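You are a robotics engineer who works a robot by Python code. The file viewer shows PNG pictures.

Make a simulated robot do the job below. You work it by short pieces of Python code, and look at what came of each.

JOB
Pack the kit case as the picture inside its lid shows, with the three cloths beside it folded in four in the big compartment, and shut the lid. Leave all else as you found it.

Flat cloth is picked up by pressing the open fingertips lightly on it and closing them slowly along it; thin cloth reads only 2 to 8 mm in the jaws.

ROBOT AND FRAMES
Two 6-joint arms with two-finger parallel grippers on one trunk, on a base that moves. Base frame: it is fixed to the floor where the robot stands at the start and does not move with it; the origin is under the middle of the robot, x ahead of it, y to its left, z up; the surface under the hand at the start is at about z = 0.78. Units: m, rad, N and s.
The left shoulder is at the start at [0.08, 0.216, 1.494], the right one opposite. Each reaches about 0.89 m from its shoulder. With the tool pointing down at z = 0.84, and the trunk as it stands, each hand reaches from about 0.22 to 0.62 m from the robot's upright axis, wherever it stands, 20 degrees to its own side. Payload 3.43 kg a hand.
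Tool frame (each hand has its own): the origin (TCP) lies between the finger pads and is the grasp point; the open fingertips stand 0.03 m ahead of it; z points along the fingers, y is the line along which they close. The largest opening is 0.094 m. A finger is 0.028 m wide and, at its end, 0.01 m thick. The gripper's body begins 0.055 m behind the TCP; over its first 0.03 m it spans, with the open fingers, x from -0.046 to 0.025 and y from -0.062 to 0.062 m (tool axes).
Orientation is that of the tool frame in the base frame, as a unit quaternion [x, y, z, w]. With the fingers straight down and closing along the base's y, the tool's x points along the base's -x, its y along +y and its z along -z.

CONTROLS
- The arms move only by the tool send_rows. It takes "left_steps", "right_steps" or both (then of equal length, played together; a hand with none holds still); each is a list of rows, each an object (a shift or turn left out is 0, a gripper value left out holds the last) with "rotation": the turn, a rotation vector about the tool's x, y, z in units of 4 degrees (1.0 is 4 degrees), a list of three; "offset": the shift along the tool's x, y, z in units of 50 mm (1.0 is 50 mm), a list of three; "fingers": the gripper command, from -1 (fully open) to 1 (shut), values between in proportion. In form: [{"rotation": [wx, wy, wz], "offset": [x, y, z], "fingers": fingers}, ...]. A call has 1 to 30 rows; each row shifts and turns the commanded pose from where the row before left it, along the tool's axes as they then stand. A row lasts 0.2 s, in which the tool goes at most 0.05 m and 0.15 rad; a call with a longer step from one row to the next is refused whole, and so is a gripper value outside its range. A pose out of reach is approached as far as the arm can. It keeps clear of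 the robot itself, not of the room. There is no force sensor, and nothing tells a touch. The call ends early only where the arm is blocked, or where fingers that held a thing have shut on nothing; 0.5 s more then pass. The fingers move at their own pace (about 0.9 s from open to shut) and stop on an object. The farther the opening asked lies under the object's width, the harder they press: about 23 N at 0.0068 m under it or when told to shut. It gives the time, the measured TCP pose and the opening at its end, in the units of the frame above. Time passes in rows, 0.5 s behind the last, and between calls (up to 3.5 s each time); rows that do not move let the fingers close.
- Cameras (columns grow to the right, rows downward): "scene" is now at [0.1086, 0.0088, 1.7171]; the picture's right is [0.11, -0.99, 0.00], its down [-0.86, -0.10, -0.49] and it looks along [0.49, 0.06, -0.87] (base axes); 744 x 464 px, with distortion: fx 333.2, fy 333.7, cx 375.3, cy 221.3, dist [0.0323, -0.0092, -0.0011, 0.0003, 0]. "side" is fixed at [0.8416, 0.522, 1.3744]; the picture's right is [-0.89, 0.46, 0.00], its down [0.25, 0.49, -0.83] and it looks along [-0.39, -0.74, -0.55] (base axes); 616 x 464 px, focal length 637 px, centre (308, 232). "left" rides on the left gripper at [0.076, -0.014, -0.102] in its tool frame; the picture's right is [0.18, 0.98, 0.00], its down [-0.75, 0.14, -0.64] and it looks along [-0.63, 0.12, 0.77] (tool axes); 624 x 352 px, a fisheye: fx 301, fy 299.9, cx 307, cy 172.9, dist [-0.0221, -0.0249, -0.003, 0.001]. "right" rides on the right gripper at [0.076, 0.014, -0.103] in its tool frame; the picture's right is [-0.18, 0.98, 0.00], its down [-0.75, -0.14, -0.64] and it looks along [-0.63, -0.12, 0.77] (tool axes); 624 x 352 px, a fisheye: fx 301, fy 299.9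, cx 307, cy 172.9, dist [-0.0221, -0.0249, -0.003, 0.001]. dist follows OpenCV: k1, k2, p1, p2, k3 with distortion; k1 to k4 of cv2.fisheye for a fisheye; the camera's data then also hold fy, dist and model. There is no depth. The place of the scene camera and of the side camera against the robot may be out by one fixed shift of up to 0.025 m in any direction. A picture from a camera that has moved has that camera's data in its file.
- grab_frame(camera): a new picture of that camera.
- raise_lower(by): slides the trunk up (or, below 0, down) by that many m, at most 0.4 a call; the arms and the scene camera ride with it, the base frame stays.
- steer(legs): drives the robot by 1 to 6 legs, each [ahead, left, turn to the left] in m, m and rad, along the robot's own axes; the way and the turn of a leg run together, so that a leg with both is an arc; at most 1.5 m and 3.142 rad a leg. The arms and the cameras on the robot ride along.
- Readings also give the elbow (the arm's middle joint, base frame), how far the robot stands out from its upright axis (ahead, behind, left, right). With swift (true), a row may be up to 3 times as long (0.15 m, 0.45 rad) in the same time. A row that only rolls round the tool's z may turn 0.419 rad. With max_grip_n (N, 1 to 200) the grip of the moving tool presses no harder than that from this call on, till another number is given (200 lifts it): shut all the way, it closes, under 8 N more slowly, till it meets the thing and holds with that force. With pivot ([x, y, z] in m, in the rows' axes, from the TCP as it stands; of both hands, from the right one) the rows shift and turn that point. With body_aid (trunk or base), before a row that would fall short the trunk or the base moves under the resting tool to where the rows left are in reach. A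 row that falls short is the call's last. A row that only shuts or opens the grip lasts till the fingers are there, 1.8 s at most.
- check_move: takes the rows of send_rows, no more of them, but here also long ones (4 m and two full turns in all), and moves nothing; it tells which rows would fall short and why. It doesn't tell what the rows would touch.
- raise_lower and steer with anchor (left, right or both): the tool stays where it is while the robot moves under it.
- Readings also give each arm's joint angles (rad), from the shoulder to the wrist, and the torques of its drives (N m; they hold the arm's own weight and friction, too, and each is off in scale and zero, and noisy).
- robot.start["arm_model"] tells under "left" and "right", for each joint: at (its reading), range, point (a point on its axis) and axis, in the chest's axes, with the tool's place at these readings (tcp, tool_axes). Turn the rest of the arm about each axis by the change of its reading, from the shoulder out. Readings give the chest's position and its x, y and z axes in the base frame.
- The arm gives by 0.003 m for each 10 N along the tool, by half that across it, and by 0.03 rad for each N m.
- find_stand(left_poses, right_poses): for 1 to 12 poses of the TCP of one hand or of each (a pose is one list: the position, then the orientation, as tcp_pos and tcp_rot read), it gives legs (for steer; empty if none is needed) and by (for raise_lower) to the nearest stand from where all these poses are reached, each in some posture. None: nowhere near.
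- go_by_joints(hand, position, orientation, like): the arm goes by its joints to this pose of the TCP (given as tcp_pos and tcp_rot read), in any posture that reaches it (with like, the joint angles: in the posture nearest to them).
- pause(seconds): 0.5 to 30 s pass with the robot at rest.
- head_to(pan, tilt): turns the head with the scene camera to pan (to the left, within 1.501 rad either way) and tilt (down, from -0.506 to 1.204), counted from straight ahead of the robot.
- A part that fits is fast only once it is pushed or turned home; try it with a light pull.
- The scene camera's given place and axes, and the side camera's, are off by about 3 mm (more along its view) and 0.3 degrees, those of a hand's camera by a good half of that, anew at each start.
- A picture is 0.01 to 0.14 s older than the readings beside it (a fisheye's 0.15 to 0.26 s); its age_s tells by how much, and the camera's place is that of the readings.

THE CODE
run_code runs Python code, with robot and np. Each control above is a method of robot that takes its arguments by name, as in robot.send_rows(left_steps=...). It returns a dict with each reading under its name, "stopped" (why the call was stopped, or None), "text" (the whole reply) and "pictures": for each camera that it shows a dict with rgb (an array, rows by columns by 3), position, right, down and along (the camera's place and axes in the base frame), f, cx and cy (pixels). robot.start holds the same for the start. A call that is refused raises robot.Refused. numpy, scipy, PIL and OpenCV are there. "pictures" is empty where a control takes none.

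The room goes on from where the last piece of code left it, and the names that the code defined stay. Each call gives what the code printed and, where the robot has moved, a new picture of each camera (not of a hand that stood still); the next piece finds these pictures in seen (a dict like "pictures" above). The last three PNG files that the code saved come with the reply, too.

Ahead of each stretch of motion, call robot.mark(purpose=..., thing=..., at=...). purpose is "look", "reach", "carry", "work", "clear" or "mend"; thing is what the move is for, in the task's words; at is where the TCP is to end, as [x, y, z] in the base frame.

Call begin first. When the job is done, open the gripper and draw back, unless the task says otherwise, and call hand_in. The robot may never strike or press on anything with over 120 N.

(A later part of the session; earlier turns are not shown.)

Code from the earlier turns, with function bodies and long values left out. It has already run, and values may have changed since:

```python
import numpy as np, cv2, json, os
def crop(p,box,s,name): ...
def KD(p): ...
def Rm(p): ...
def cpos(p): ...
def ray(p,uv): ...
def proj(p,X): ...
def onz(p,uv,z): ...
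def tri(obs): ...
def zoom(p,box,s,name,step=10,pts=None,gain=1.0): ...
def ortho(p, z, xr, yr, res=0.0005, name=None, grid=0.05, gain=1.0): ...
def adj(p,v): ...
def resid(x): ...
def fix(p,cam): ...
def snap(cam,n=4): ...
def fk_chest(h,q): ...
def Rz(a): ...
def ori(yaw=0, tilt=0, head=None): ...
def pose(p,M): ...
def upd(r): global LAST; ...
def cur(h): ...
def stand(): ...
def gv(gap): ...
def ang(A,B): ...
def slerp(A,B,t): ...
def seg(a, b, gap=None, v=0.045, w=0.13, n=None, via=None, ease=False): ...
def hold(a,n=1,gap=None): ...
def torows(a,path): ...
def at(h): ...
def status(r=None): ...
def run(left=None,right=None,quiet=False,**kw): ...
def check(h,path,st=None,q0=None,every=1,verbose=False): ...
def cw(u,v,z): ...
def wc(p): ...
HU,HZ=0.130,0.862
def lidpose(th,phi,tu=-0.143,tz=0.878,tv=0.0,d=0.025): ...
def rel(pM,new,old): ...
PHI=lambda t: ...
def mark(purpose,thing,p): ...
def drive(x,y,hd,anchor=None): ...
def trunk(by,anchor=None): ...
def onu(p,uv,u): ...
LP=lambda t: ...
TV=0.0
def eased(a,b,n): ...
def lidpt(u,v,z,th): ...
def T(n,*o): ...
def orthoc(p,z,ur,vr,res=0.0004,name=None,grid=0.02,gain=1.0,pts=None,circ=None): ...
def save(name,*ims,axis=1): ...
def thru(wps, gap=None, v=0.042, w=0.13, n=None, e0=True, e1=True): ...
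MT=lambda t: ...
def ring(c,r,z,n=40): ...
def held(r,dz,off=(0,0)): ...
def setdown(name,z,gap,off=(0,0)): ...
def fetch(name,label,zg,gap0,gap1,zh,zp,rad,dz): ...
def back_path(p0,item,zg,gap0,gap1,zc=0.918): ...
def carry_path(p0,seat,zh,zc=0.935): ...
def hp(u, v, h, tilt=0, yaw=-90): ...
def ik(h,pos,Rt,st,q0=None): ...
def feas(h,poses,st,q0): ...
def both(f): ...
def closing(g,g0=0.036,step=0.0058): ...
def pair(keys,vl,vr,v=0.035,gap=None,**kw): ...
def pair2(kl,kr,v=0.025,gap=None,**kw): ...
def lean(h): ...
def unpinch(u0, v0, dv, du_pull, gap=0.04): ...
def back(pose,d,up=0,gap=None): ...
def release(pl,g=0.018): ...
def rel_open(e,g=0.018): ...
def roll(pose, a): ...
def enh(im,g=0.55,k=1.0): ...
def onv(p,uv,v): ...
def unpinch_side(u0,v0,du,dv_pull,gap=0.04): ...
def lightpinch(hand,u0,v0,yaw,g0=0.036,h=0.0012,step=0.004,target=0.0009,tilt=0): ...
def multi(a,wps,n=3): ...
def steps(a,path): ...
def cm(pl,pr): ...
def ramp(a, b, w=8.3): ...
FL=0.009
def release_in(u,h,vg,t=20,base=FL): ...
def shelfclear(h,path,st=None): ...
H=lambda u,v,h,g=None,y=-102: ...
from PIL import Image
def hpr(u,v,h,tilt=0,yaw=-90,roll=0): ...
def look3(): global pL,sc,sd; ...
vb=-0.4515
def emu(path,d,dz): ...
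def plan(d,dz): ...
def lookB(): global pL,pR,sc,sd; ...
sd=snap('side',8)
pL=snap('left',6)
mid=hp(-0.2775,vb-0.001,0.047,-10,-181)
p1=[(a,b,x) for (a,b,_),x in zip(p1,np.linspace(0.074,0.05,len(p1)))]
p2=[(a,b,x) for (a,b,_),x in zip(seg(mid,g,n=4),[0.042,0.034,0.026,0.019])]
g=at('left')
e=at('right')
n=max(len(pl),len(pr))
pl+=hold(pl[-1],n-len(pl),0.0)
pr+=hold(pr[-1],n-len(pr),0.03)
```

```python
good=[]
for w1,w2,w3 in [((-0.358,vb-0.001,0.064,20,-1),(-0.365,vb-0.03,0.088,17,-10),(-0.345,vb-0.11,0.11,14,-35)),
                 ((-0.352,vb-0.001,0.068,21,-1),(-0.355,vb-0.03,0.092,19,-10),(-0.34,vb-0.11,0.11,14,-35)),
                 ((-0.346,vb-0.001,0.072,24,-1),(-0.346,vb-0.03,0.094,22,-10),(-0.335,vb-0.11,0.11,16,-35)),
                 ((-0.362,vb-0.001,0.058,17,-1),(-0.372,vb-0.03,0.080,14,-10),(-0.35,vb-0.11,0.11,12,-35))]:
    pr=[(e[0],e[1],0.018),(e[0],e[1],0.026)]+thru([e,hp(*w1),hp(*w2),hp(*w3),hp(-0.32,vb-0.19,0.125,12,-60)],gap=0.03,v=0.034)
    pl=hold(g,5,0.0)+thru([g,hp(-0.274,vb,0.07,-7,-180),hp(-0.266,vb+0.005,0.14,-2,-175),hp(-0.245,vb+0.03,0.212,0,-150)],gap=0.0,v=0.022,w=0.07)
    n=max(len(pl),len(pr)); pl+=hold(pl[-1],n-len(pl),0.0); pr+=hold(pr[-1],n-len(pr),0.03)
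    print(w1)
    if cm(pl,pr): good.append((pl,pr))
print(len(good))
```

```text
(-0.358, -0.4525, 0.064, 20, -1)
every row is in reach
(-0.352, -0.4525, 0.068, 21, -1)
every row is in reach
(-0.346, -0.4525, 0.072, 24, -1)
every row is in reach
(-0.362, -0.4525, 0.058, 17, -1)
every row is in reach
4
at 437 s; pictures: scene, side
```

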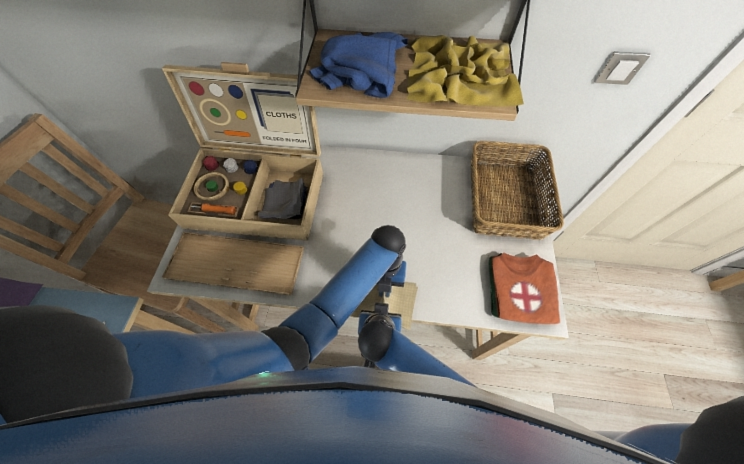

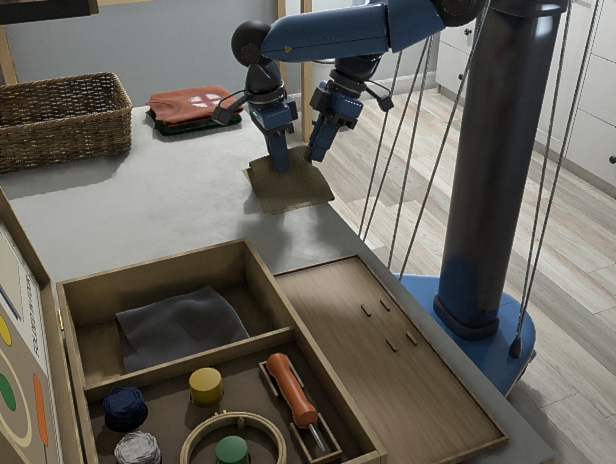

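```python
pl,pr=good[0]
check('left',pl)
mark('carry','beige cloth into the big compartment',pl[-1][0])
run(left=pl,right=pr)
sc=snap('scene',3); sd=snap('side',4); pL=snap('left',3)
Image.fromarray(enh(sd['rgb'][30:220,170:360],0.7,1.0)).resize((950,950),Image.BICUBIC).save('a.png')
Image.fromarray(enh(pL['rgb'][0:260,110:520],0.7,1.0)).resize((1230,780),Image.BICUBIC).save('b.png')
```

```text
left rows 18 worst 0.0000 qmin [-0.54  0.05  0.    1.26  0.   -1.98 -2.63] qmax [-0.47  0.14  0.    1.89  0.09 -1.56 -2.15] elbow zmin 1.13 max dq 0.10
left p=[ 0.4362 -0.3959  1.0233] gap=0.0067 q=[-0.459, 0.091, 0.0, 1.892, 0.0, -1.986, -2.157] tq=[0.77, 12.21, 0.59, 10.07, 0.21, 0.13, -0.1] err=[ 0.001  -0.0008  0.0013] 0.003
right p=[ 0.3385 -0.6093  0.9349] gap=0.0300 q=[-0.211, -0.389, 0.0, 2.051, -0.042, -1.457, 1.25] tq=[0.61, 2.33, 0.86, 4.8, -0.06, 0.28, -0.12] err=[-0.0003 -0.0004  0.0006] 0.005
stand [0.0185, -0.4106, -0.077, 1.4926] t 441.7 stopped None
at 442 s; pictures: scene, right, left, side, a.png, b.png
```

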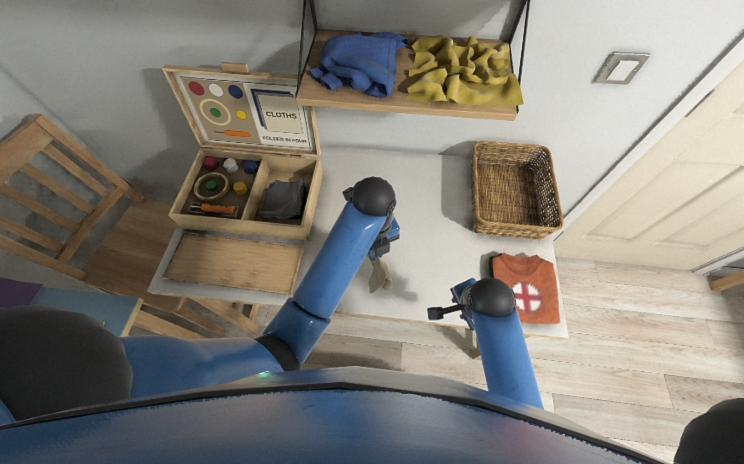

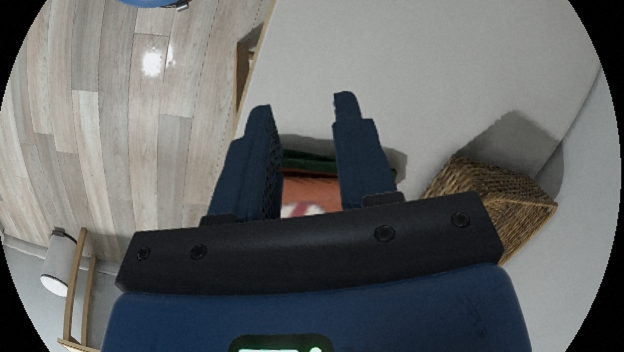

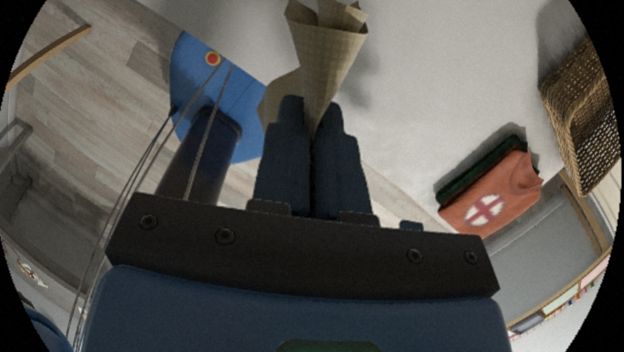

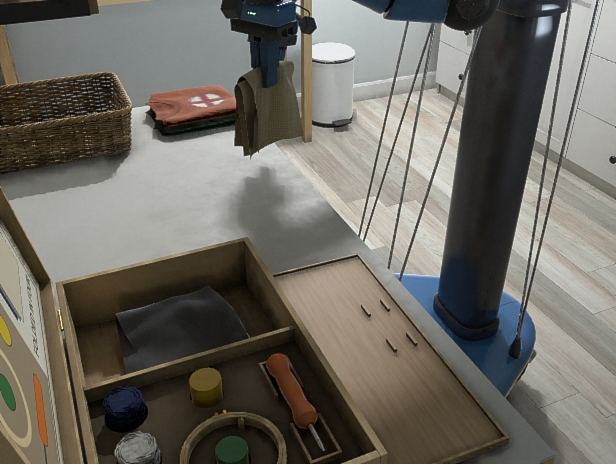

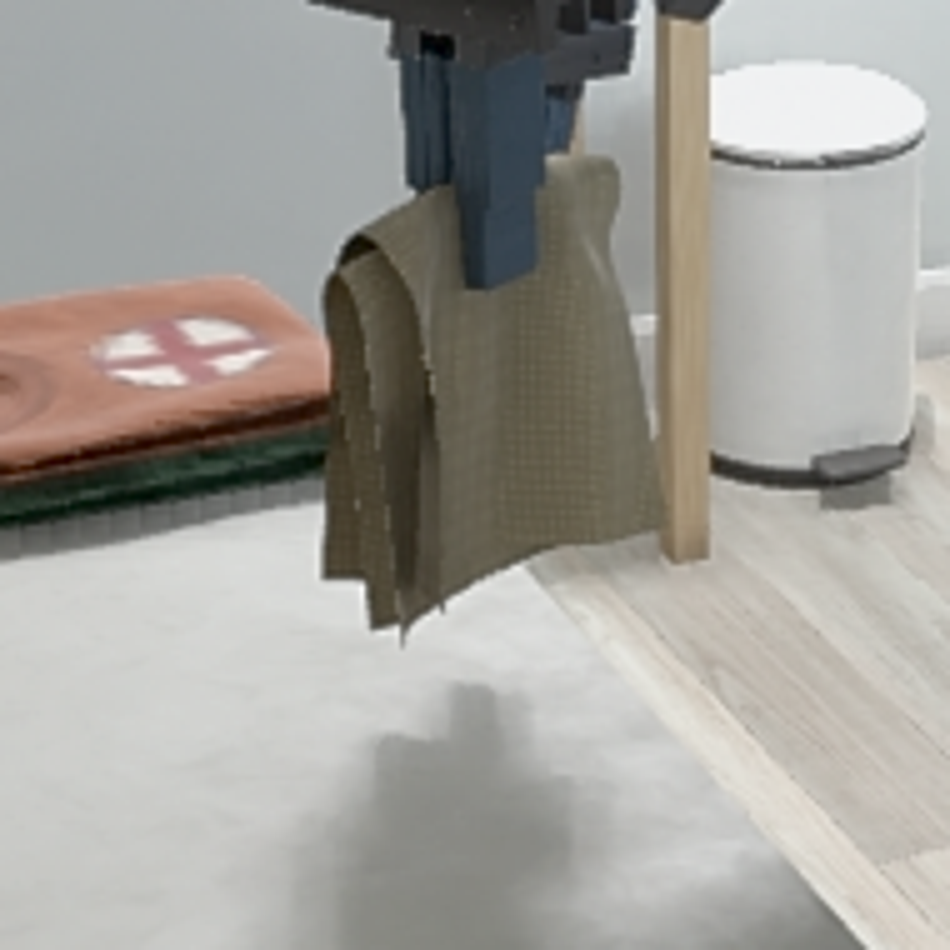

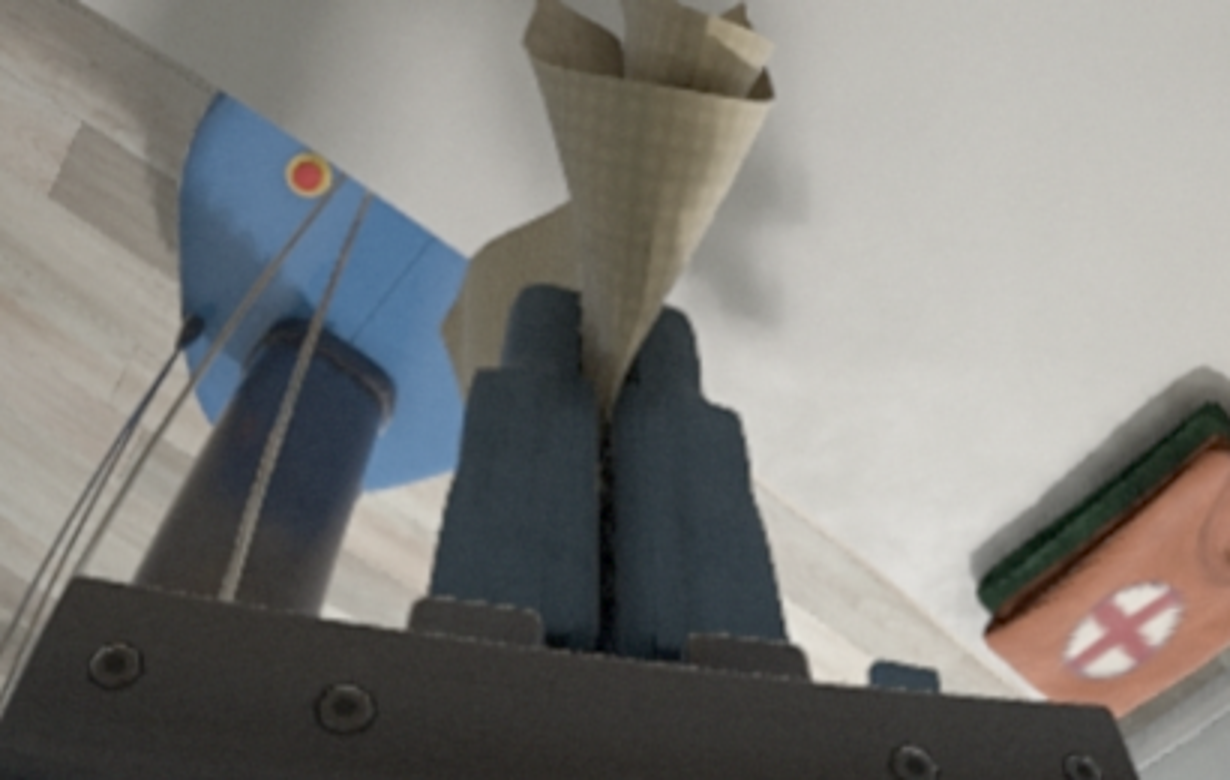

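```python
B2=FL+0.022; vg=-0.096
st1=list(stand())
def moved(pose,s_from,s_to):
    Rr=Rz(s_to[2]-s_from[2]); p=Rr@(pose[0]-np.array([s_from[0],s_from[1],0]))+np.array([s_to[0],s_to[1],0])+np.array([0,0,s_to[3]-s_from[3]])
    return (p,Rr@pose[1])
keys=[(0.084,0.112,2),(0.075,0.094,3),(0.052,0.076,6),(0.022,0.055,10),(-0.008,0.034,16),(-0.027,0.024,20)]
for x,y in [(0.126,-0.177),(0.15,-0.18),(0.17,-0.18)]:
    st=[x,y,np.radians(-4),st1[3]]
    l0=moved(at('left'),st1,st); print('stand',x,y,np.round(wc(l0[0]+0.03*l0[1][:,2]),3),np.round(wc(moved(at('right'),st1,st)[0]),3))
    pc=thru([l0,hp(-0.04,-0.115,0.21,1,-105),hp(0.045,vg,0.195,2,-91),hp(0.078,vg,B2+0.135,2,-90)],gap=0.0,v=0.032,w=0.10)
    lay=thru([pc[-1][:2]]+[hp(u,vg,B2+h,t,-90) for u,h,t in keys],gap=0.0,v=0.016)
    q=check('left',pc+lay+release_in(-0.027,0.024,vg,20,B2),st); print(shelfclear('left',pc+lay,st))
    arc=[LP(t)+(None,) if len(LP(t))==2 else LP(t) for t in np.arange(100,-1,-5)]
    check('left',arc,st,q0=q)
```

```text
stand 0.126 -0.177 [-0.154 -0.178  0.992] [-0.234 -0.399  0.934]
left rows 37 worst 0.0000 qmin [-0.45 -0.01  0.    0.72 -0.09 -1.98 -2.1 ] qmax [-0.15  0.7   0.    1.89  0.   -1.09 -1.3 ] elbow zmin 1.13 max dq 0.17
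(np.float64(0.062), 7)
left rows 21 worst 0.0000 qmin [ 0.02 -0.46  0.    1.21  0.01 -1.65 -0.14] qmax [ 0.06  0.74  0.    2.18  0.11 -0.41 -0.02] elbow zmin 1.13 max dq 0.16
stand 0.15 -0.18 [-0.13  -0.179  0.992] [-0.21  -0.4    0.934]
left rows 37 worst 0.0000 qmin [-0.45 -0.08  0.    0.92 -0.1  -1.98 -2.1 ] qmax [-0.16  0.59  0.    1.9   0.   -1.1  -1.28] elbow zmin 1.13 max dq 0.15
(np.float64(0.061), 7)
left rows 21 worst 0.0000 qmin [ 0.02 -0.53  0.    1.34  0.01 -1.68 -0.19] qmax [ 0.08  0.67  0.    2.24  0.16 -0.39 -0.02] elbow zmin 1.13 max dq 0.14
stand 0.17 -0.18 [-0.11  -0.178  0.992] [-0.19  -0.398  0.934]
left rows 37 worst 0.0000 qmin [-0.45 -0.13  0.    1.05 -0.1  -1.98 -2.1 ] qmax [-0.16  0.51  0.    1.9   0.   -1.11 -1.26] elbow zmin 1.13 max dq 0.14
(np.float64(0.061), 7)
left rows 21 worst 0.0000 qmin [ 0.02 -0.58  0.    1.45  0.01 -1.71 -0.21] qmax [ 0.08  0.62  0.    2.29  0.17 -0.36 -0.02] elbow zmin 1.13 max dq 0.13
at 442 s; pictures: none, as the robot has not moved
```

```python
mark('carry','beige cloth into the big compartment',hp(0.078,vg,B2+0.135,2,-90)[0])
drive(0.13,-0.177,np.radians(-4))
pc=thru([at('left'),hp(-0.04,-0.115,0.208,1,-105),hp(0.04,vg,0.192,2,-91),hp(0.074,vg,B2+0.137,2,-90)],gap=0.0,v=0.03,w=0.095)
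check('left',pc); s_=shelfclear('left',pc); print(s_,len(pc)); assert s_[0]>0.03
assert cm(pc,hold(at('right'),len(pc),0.03))
run(left=pc)
def look4():
    global sc,sd,pL
    sc=snap('scene',4); sd=snap('side',4); pL=snap('left',3)
    Image.fromarray(enh(sd['rgb'][190:400,40:300],0.6,1.1)).resize((1040,840),Image.BICUBIC).save('a.png')
    Image.fromarray(enh(pL['rgb'][0:260,110:500],0.65,1.1)).resize((1170,780),Image.BICUBIC).save('b.png')
    c=proj(sc,cw(0,-0.1,0.82)); c=np.round(np.array(c).ravel()).astype(int)
    Image.fromarray(enh(sc['rgb'][c[1]-70:c[1]+60,c[0]-65:c[0]+65],0.8,1.0)).resize((910,910),Image.BICUBIC).save('c.png')
look4()
```

```text
left p=[ 0.5469 -0.1601  1.0226] gap=0.0067 q=[-0.457, 0.089, 0.0, 1.892, 0.0, -1.984, -2.159] tq=[0.94, 11.52, 0.84, 10.2, 0.24, 0.2, -0.06]
right p=[ 0.4501 -0.3745  0.9349] gap=0.0300 q=[-0.211, -0.389, 0.0, 2.051, -0.042, -1.457, 1.25] tq=[0.4, 2.73, 0.78, 4.77, -0.11, 0.2, -0.12]
stand [0.1299, -0.1807, -0.068, 1.4926] t 444.4 stopped None
left rows 14 worst 0.0000 qmin [-0.45  0.09  0.    0.96 -0.01 -1.98 -2.11] qmax [-0.15  0.61  0.    1.89  0.   -1.54 -1.42] elbow zmin 1.13 max dq 0.16
(np.float64(0.063), 7) 14
every row is in reach
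left p=[ 0.7739 -0.0938  0.9781] gap=0.0067 q=[-0.147, 0.616, 0.0, 0.962, -0.007, -1.543, -1.422] tq=[0.25, 20.53, 0.8, 9.88, 0.12, 0.25, -0.08] err=[-0.0012 -0.0012  0.0001] 0.003
right p=[ 0.4493 -0.3759  0.9348] gap=0.0300 q=[-0.211, -0.389, 0.0, 2.051, -0.042, -1.456, 1.25] tq=[0.67, 2.78, 0.82, 4.79, -0.02, 0.24, -0.17]
stand [0.1297, -0.1811, -0.068, 1.4926] t 448.0 stopped None
at 449 s; pictures: scene, right, left, side, a.png, b.png, c.png
```

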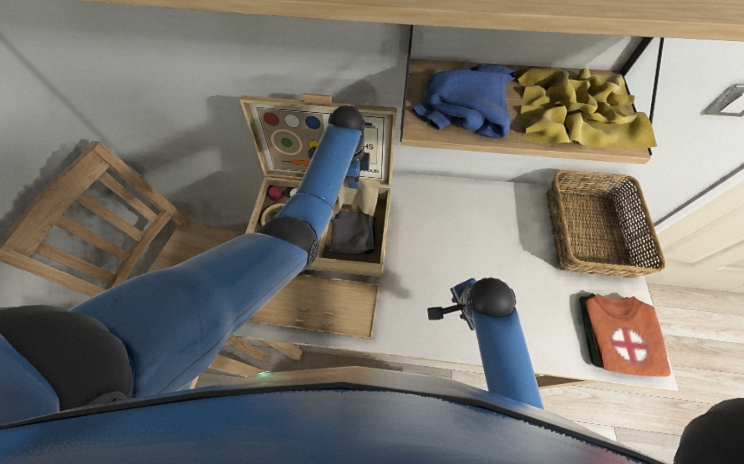

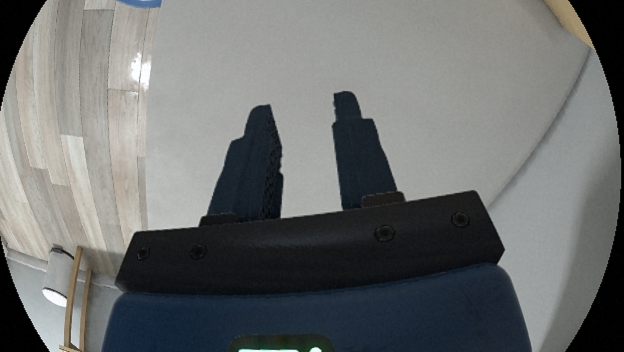

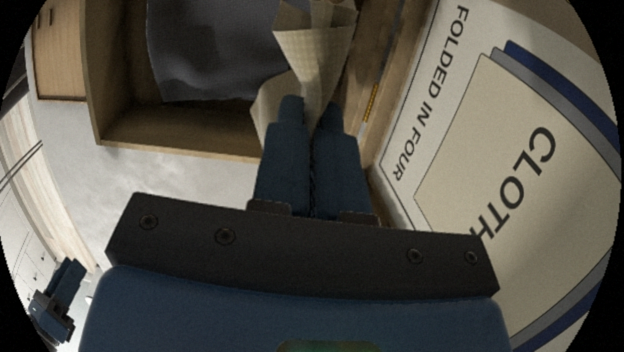

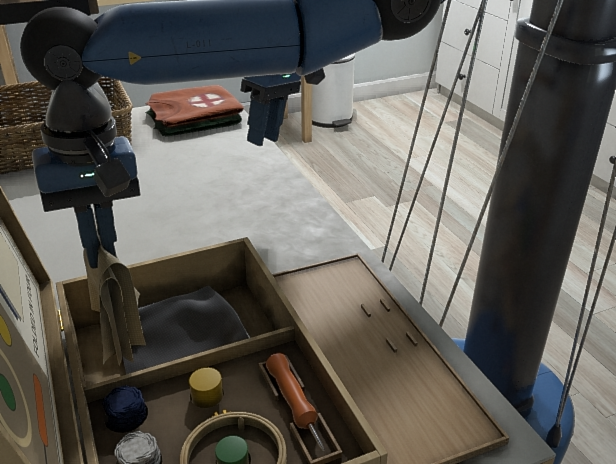

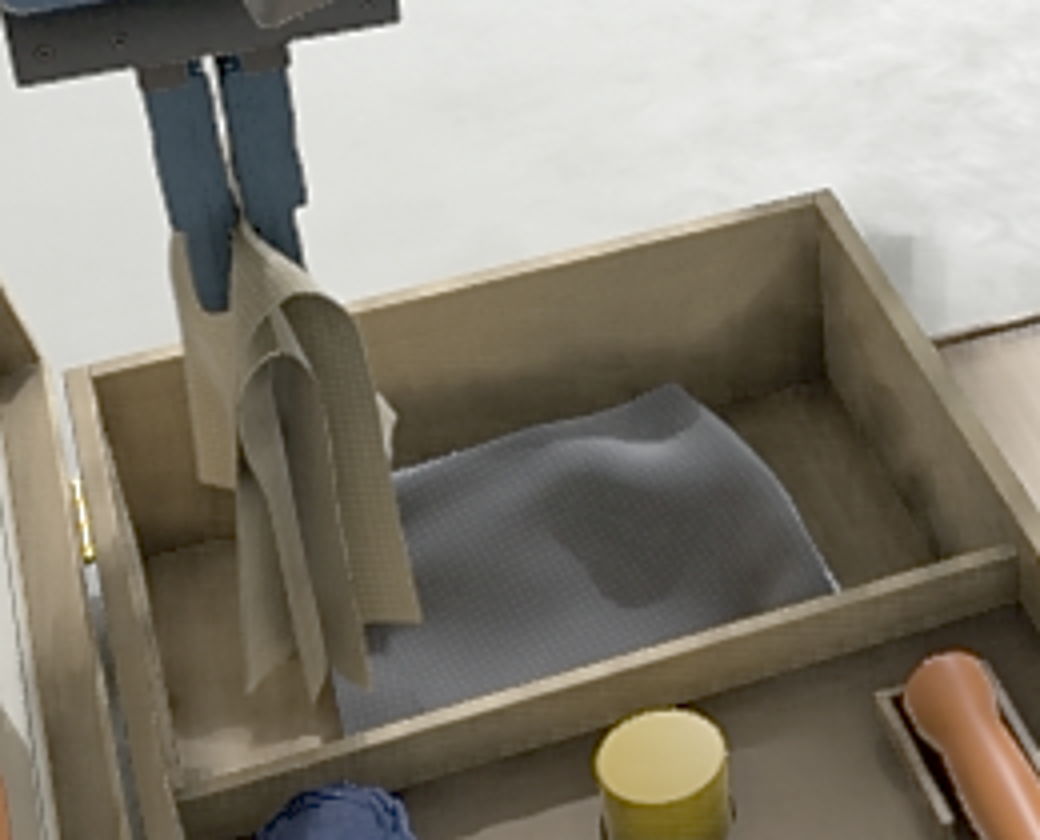

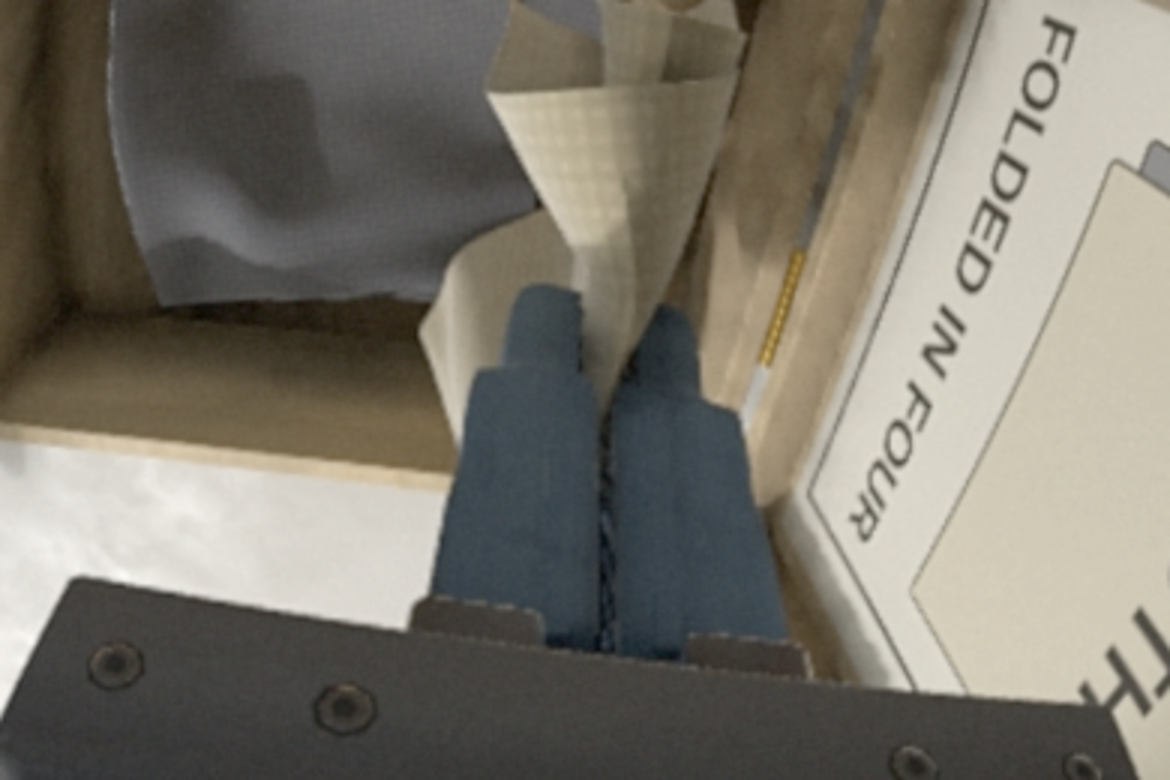

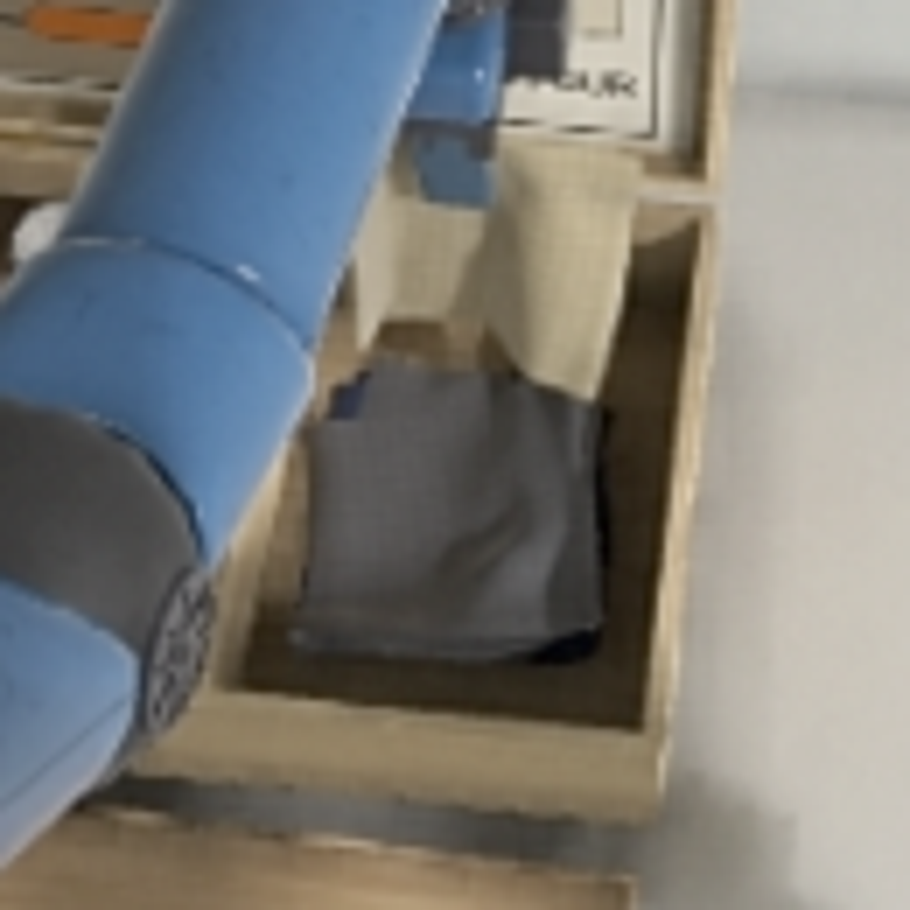

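```python
vg=-0.090
keys=[(0.086,0.122,3),(0.088,0.106,3),(0.076,0.091,4),(0.052,0.075,6),(0.022,0.055,10),(-0.008,0.035,16),(-0.029,0.025,20)]
lay=thru([at('left')]+[hp(u,vg,B2+h,t,-90) for u,h,t in keys],gap=0.0,v=0.016,w=0.06)
check('left',lay); s_=shelfclear('left',lay); print(s_,len(lay)); assert s_[0]>0.03
mark('carry','beige cloth, lay it on the grey one',lay[-1][0])
run(left=lay)
look4()
```

```text
left rows 14 worst 0.0000 qmin [-0.2   0.1   0.    0.73 -0.08 -1.5  -1.43] qmax [-0.14  0.68  0.    1.33 -0.01 -1.09 -1.35] elbow zmin 1.14 max dq 0.09
(np.float64(0.082), 0) 14
left p=[ 0.662  -0.0805  0.8652] gap=0.0067 q=[-0.199, 0.099, 0.0, 1.34, -0.075, -1.096, -1.351] tq=[1.06, 12.36, 0.54, 10.12, 0.17, 0.66, -0.1] err=[-0.0016 -0.0018  0.001 ] 0.003
right p=[ 0.4492 -0.376   0.9349] gap=0.0300 q=[-0.211, -0.389, 0.0, 2.051, -0.042, -1.457, 1.25] tq=[0.54, 2.24, 0.71, 4.95, -0.05, 0.32, -0.15]
stand [0.1297, -0.1811, -0.068, 1.4926] t 451.9 stopped None
at 452 s; pictures: scene, left, side, a.png, b.png, c.png
```

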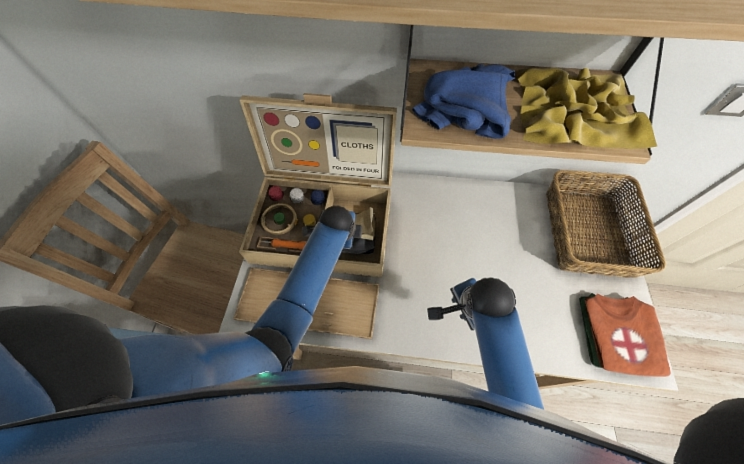

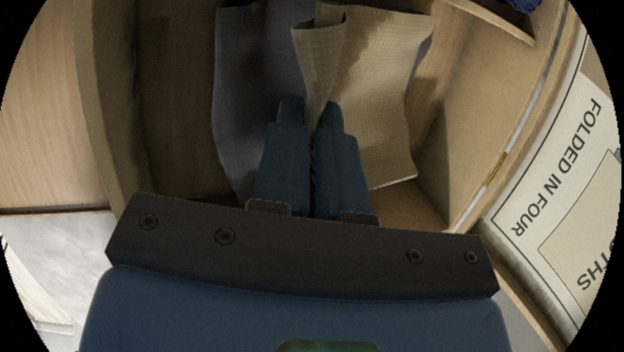

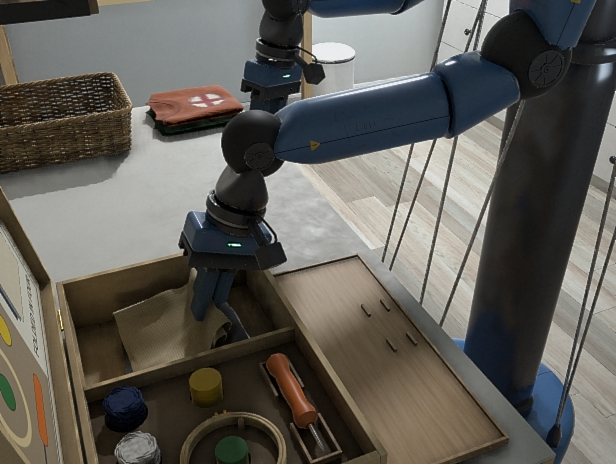

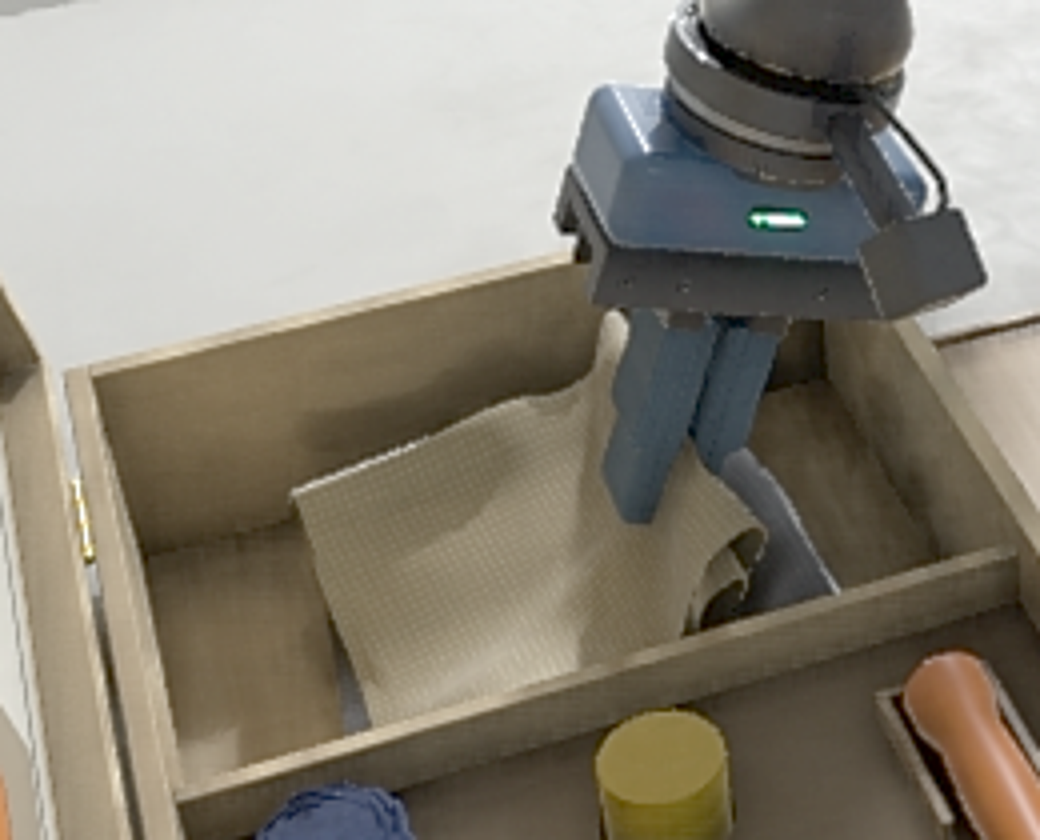

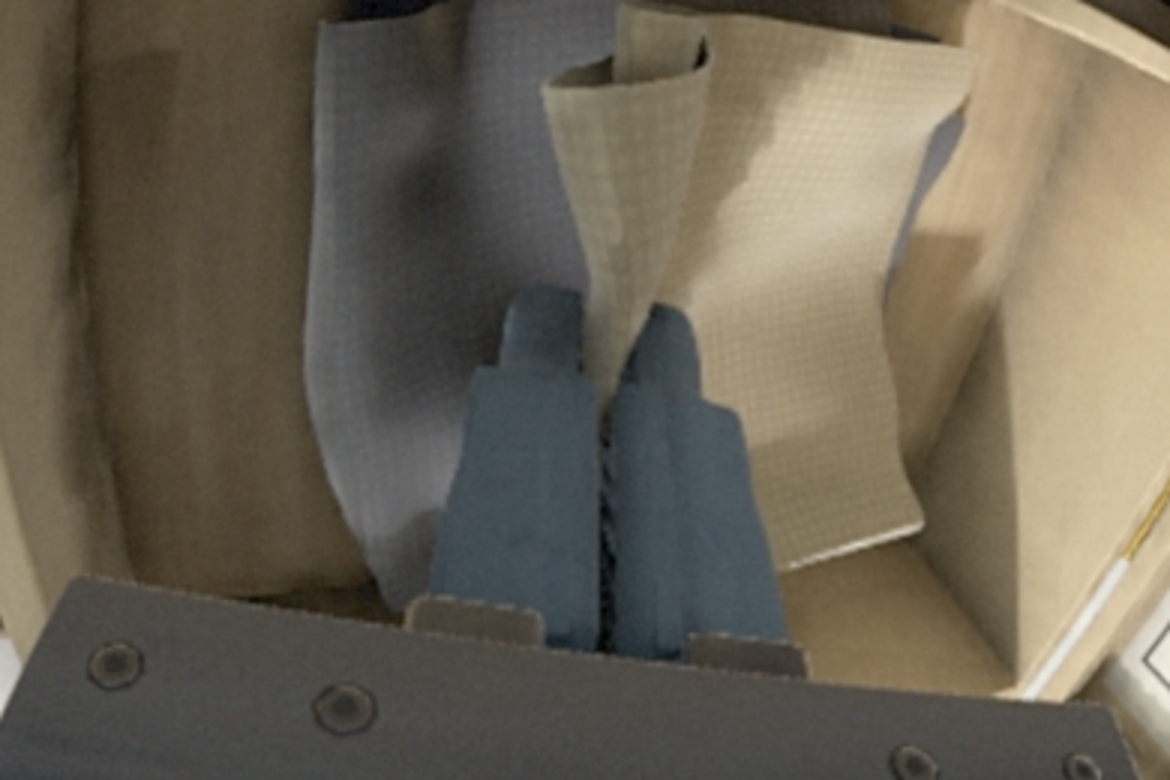

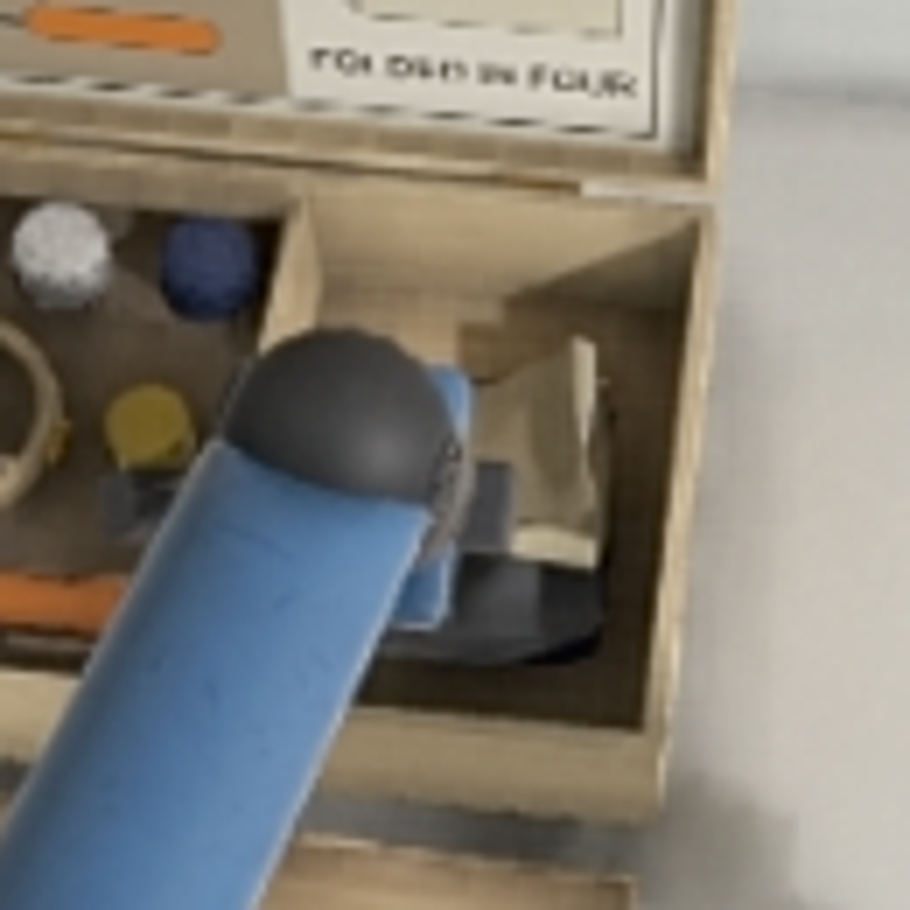

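```python
p=release_in(-0.029,0.024,vg,t=20,base=B2)
print(steps(at('left'),p)); check('left',p)
mark('clear','beige cloth, let go and smooth its fold',p[-1][0])
run(left=p)
look4()
```

```text
(np.float64(0.0281), np.float64(0.0))
left rows 10 worst 0.0000 qmin [-0.23 -0.03  0.    1.35 -0.08 -1.4  -1.35] qmax [-0.2   0.09  0.    1.76 -0.08 -1.1  -1.32] elbow zmin 1.13 max dq 0.09
left p=[ 0.6263 -0.0781  0.9539] gap=0.0278 q=[-0.22, -0.023, 0.0, 1.763, -0.075, -1.398, -1.353] tq=[0.2, 10.86, 0.88, 10.13, 0.01, 0.56, -0.05] err=[-0.0013 -0.0019  0.0007] 0.003
right p=[ 0.4494 -0.376   0.9348] gap=0.0300 q=[-0.211, -0.389, 0.0, 2.051, -0.042, -1.457, 1.25] tq=[0.58, 2.32, 0.83, 4.96, -0.07, 0.24, -0.16]
stand [0.1297, -0.1811, -0.068, 1.4925] t 454.5 stopped None
at 454 s; pictures: scene, left, side, a.png, b.png, c.png
```

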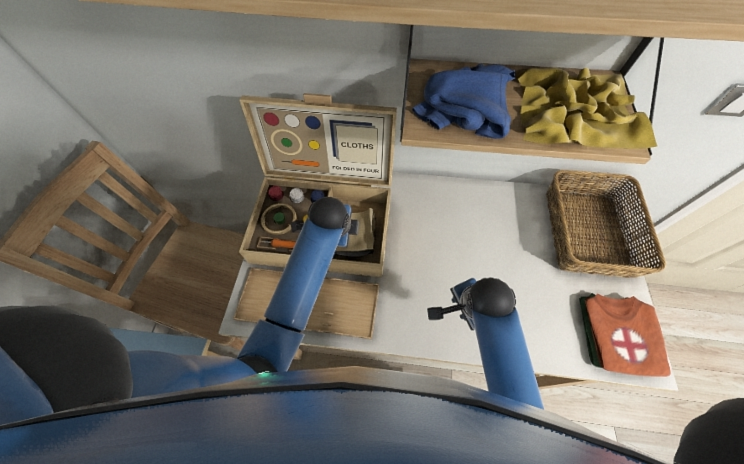

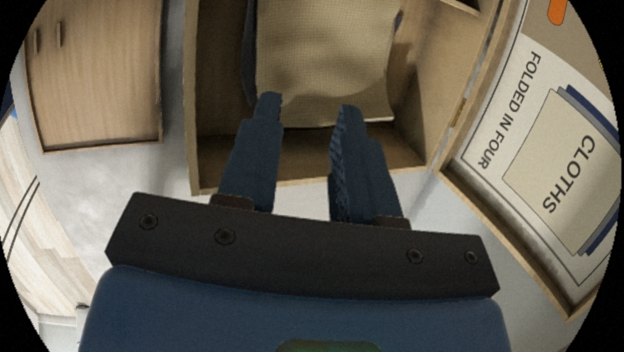

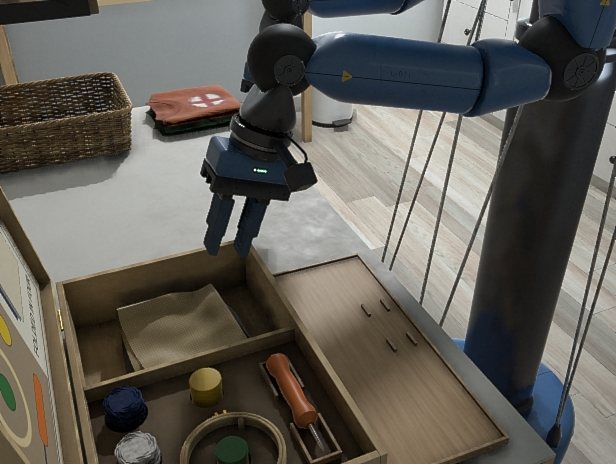

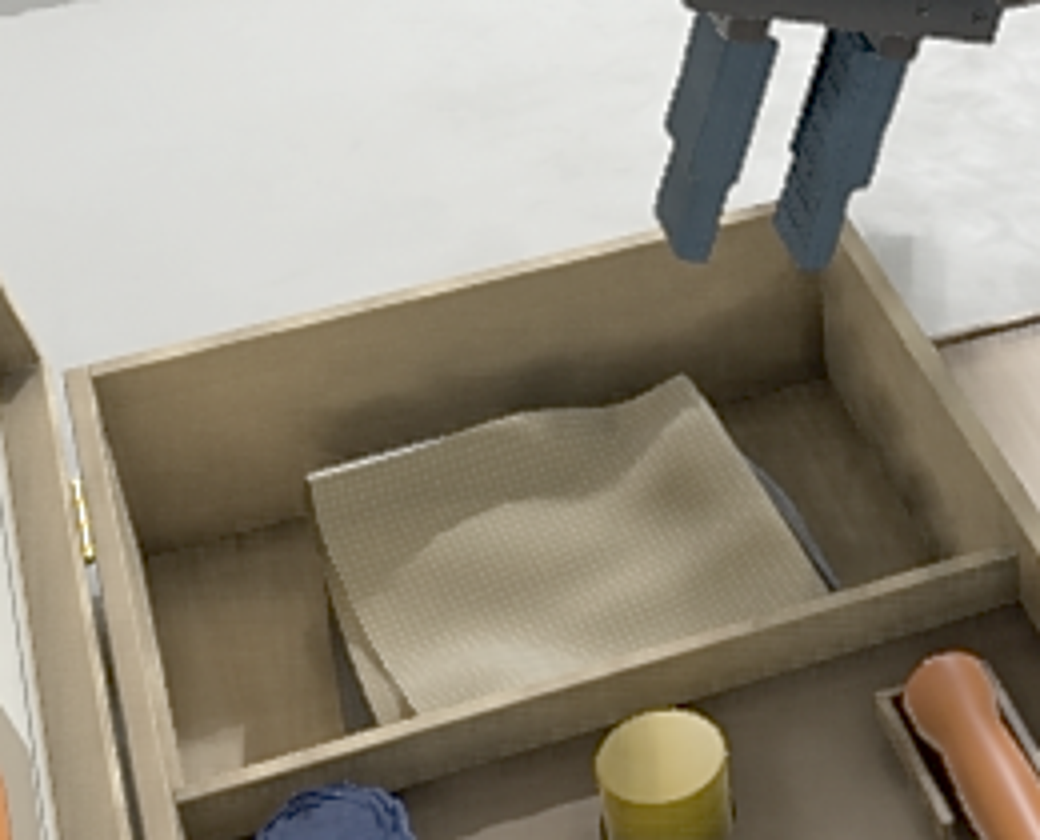

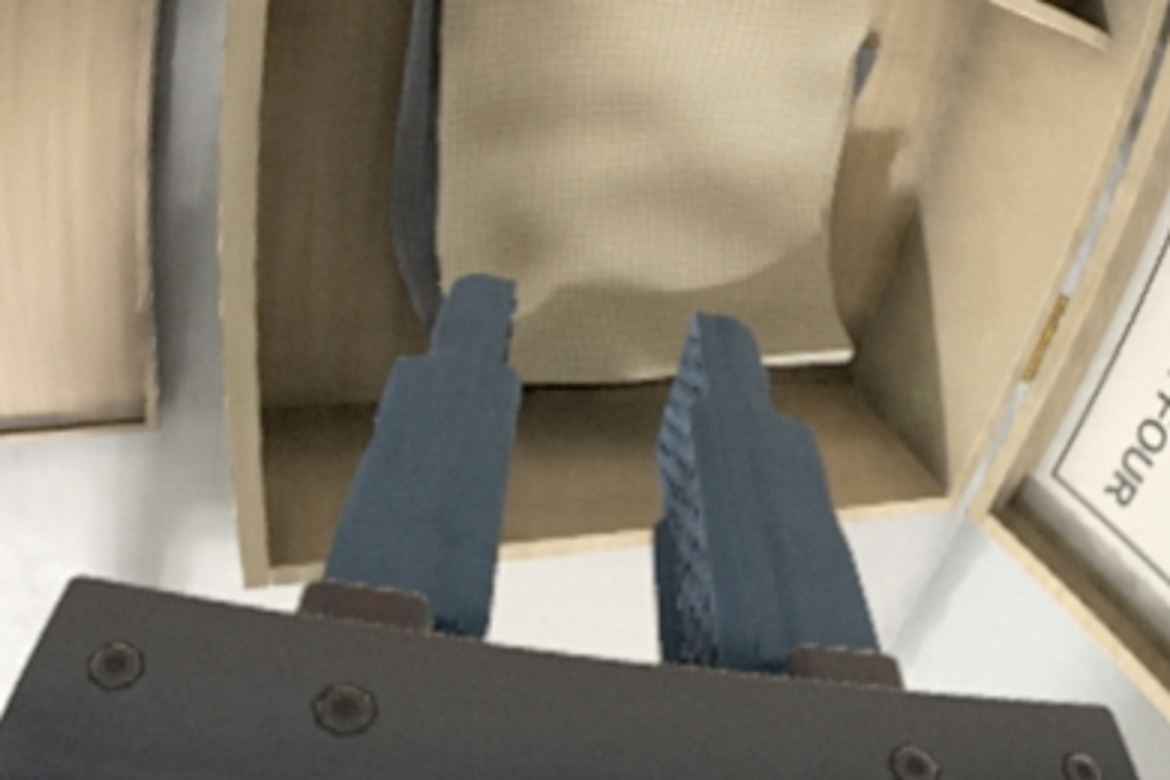

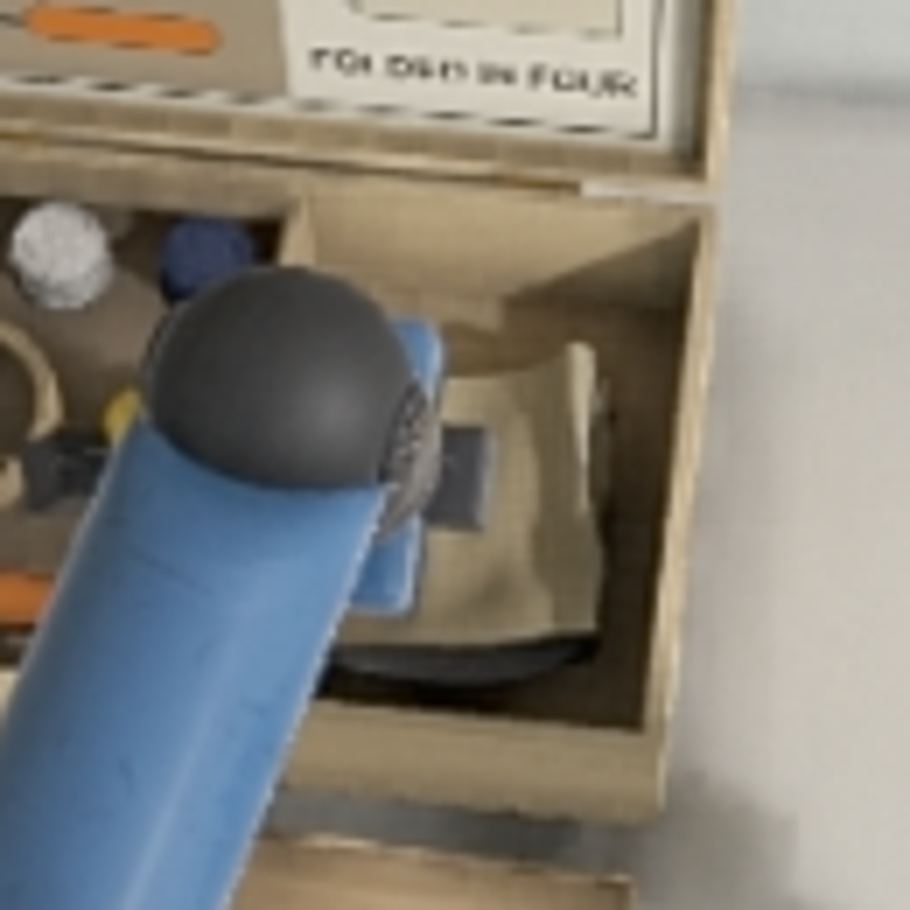

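```python
sc=snap('scene',8); sd=snap('side',6); pL=snap('left',5)
c=np.round(np.array(proj(sc,cw(0,-0.1,0.82))).ravel()).astype(int); ox,oy=c[0]-65,c[1]-70
T('far right corner',(sd,(117,309.5)),(pL,(394,118)),(sc,(ox+585/7,oy+346/7)))
T('near right corner',(sd,(210.5,284)),(sc,(ox+598/7,oy+633/7)))
print('HU,HZ,TV',HU,HZ,TV)
for t in (100,93,0):
    P=LP(t); print(t,np.round(wc(P[0]),4),np.round(wc(P[0]+0.025*P[1][:,2]),4), np.round(proj(sc,P[0]+0.025*P[1][:,2]),1))
zoom(sc,(230,80,410,200),6,'a.png',step=10)
zoom(sc,(235,170,395,290),7,'b.png',step=10,gain=1.3)
Image.fromarray(enh(sd['rgb'][230:464,40:400],0.6,1.1)).resize((1260,819),Image.BICUBIC).save('c.png')
```

```text
far right corner [ 0.766  -0.1424  0.8388] [ 0.0673 -0.1464  0.8388] [[-2.2, -0.3], [-3.3, 1.3], [-1.0, -0.2]]
near right corner [ 0.6357 -0.1559  0.8226] [-0.0617 -0.1689  0.8226] [[-0.6, -0.2], [-0.1, 0.3]]
HU,HZ,TV 0.13 0.862 0.0
100 [ 0.1818 -0.      1.1511] [ 0.1928 -0.      1.1287] [[316.3  98.5]]
93 [0.1482 0.     1.1565] [0.1598 0.     1.1343] [[313.3 106.1]]
0 [-0.1627  0.      0.8936] [-0.1435  0.      0.8775] [[306.6 262.9]]
at 454 s; pictures: a.png, b.png, c.png
```

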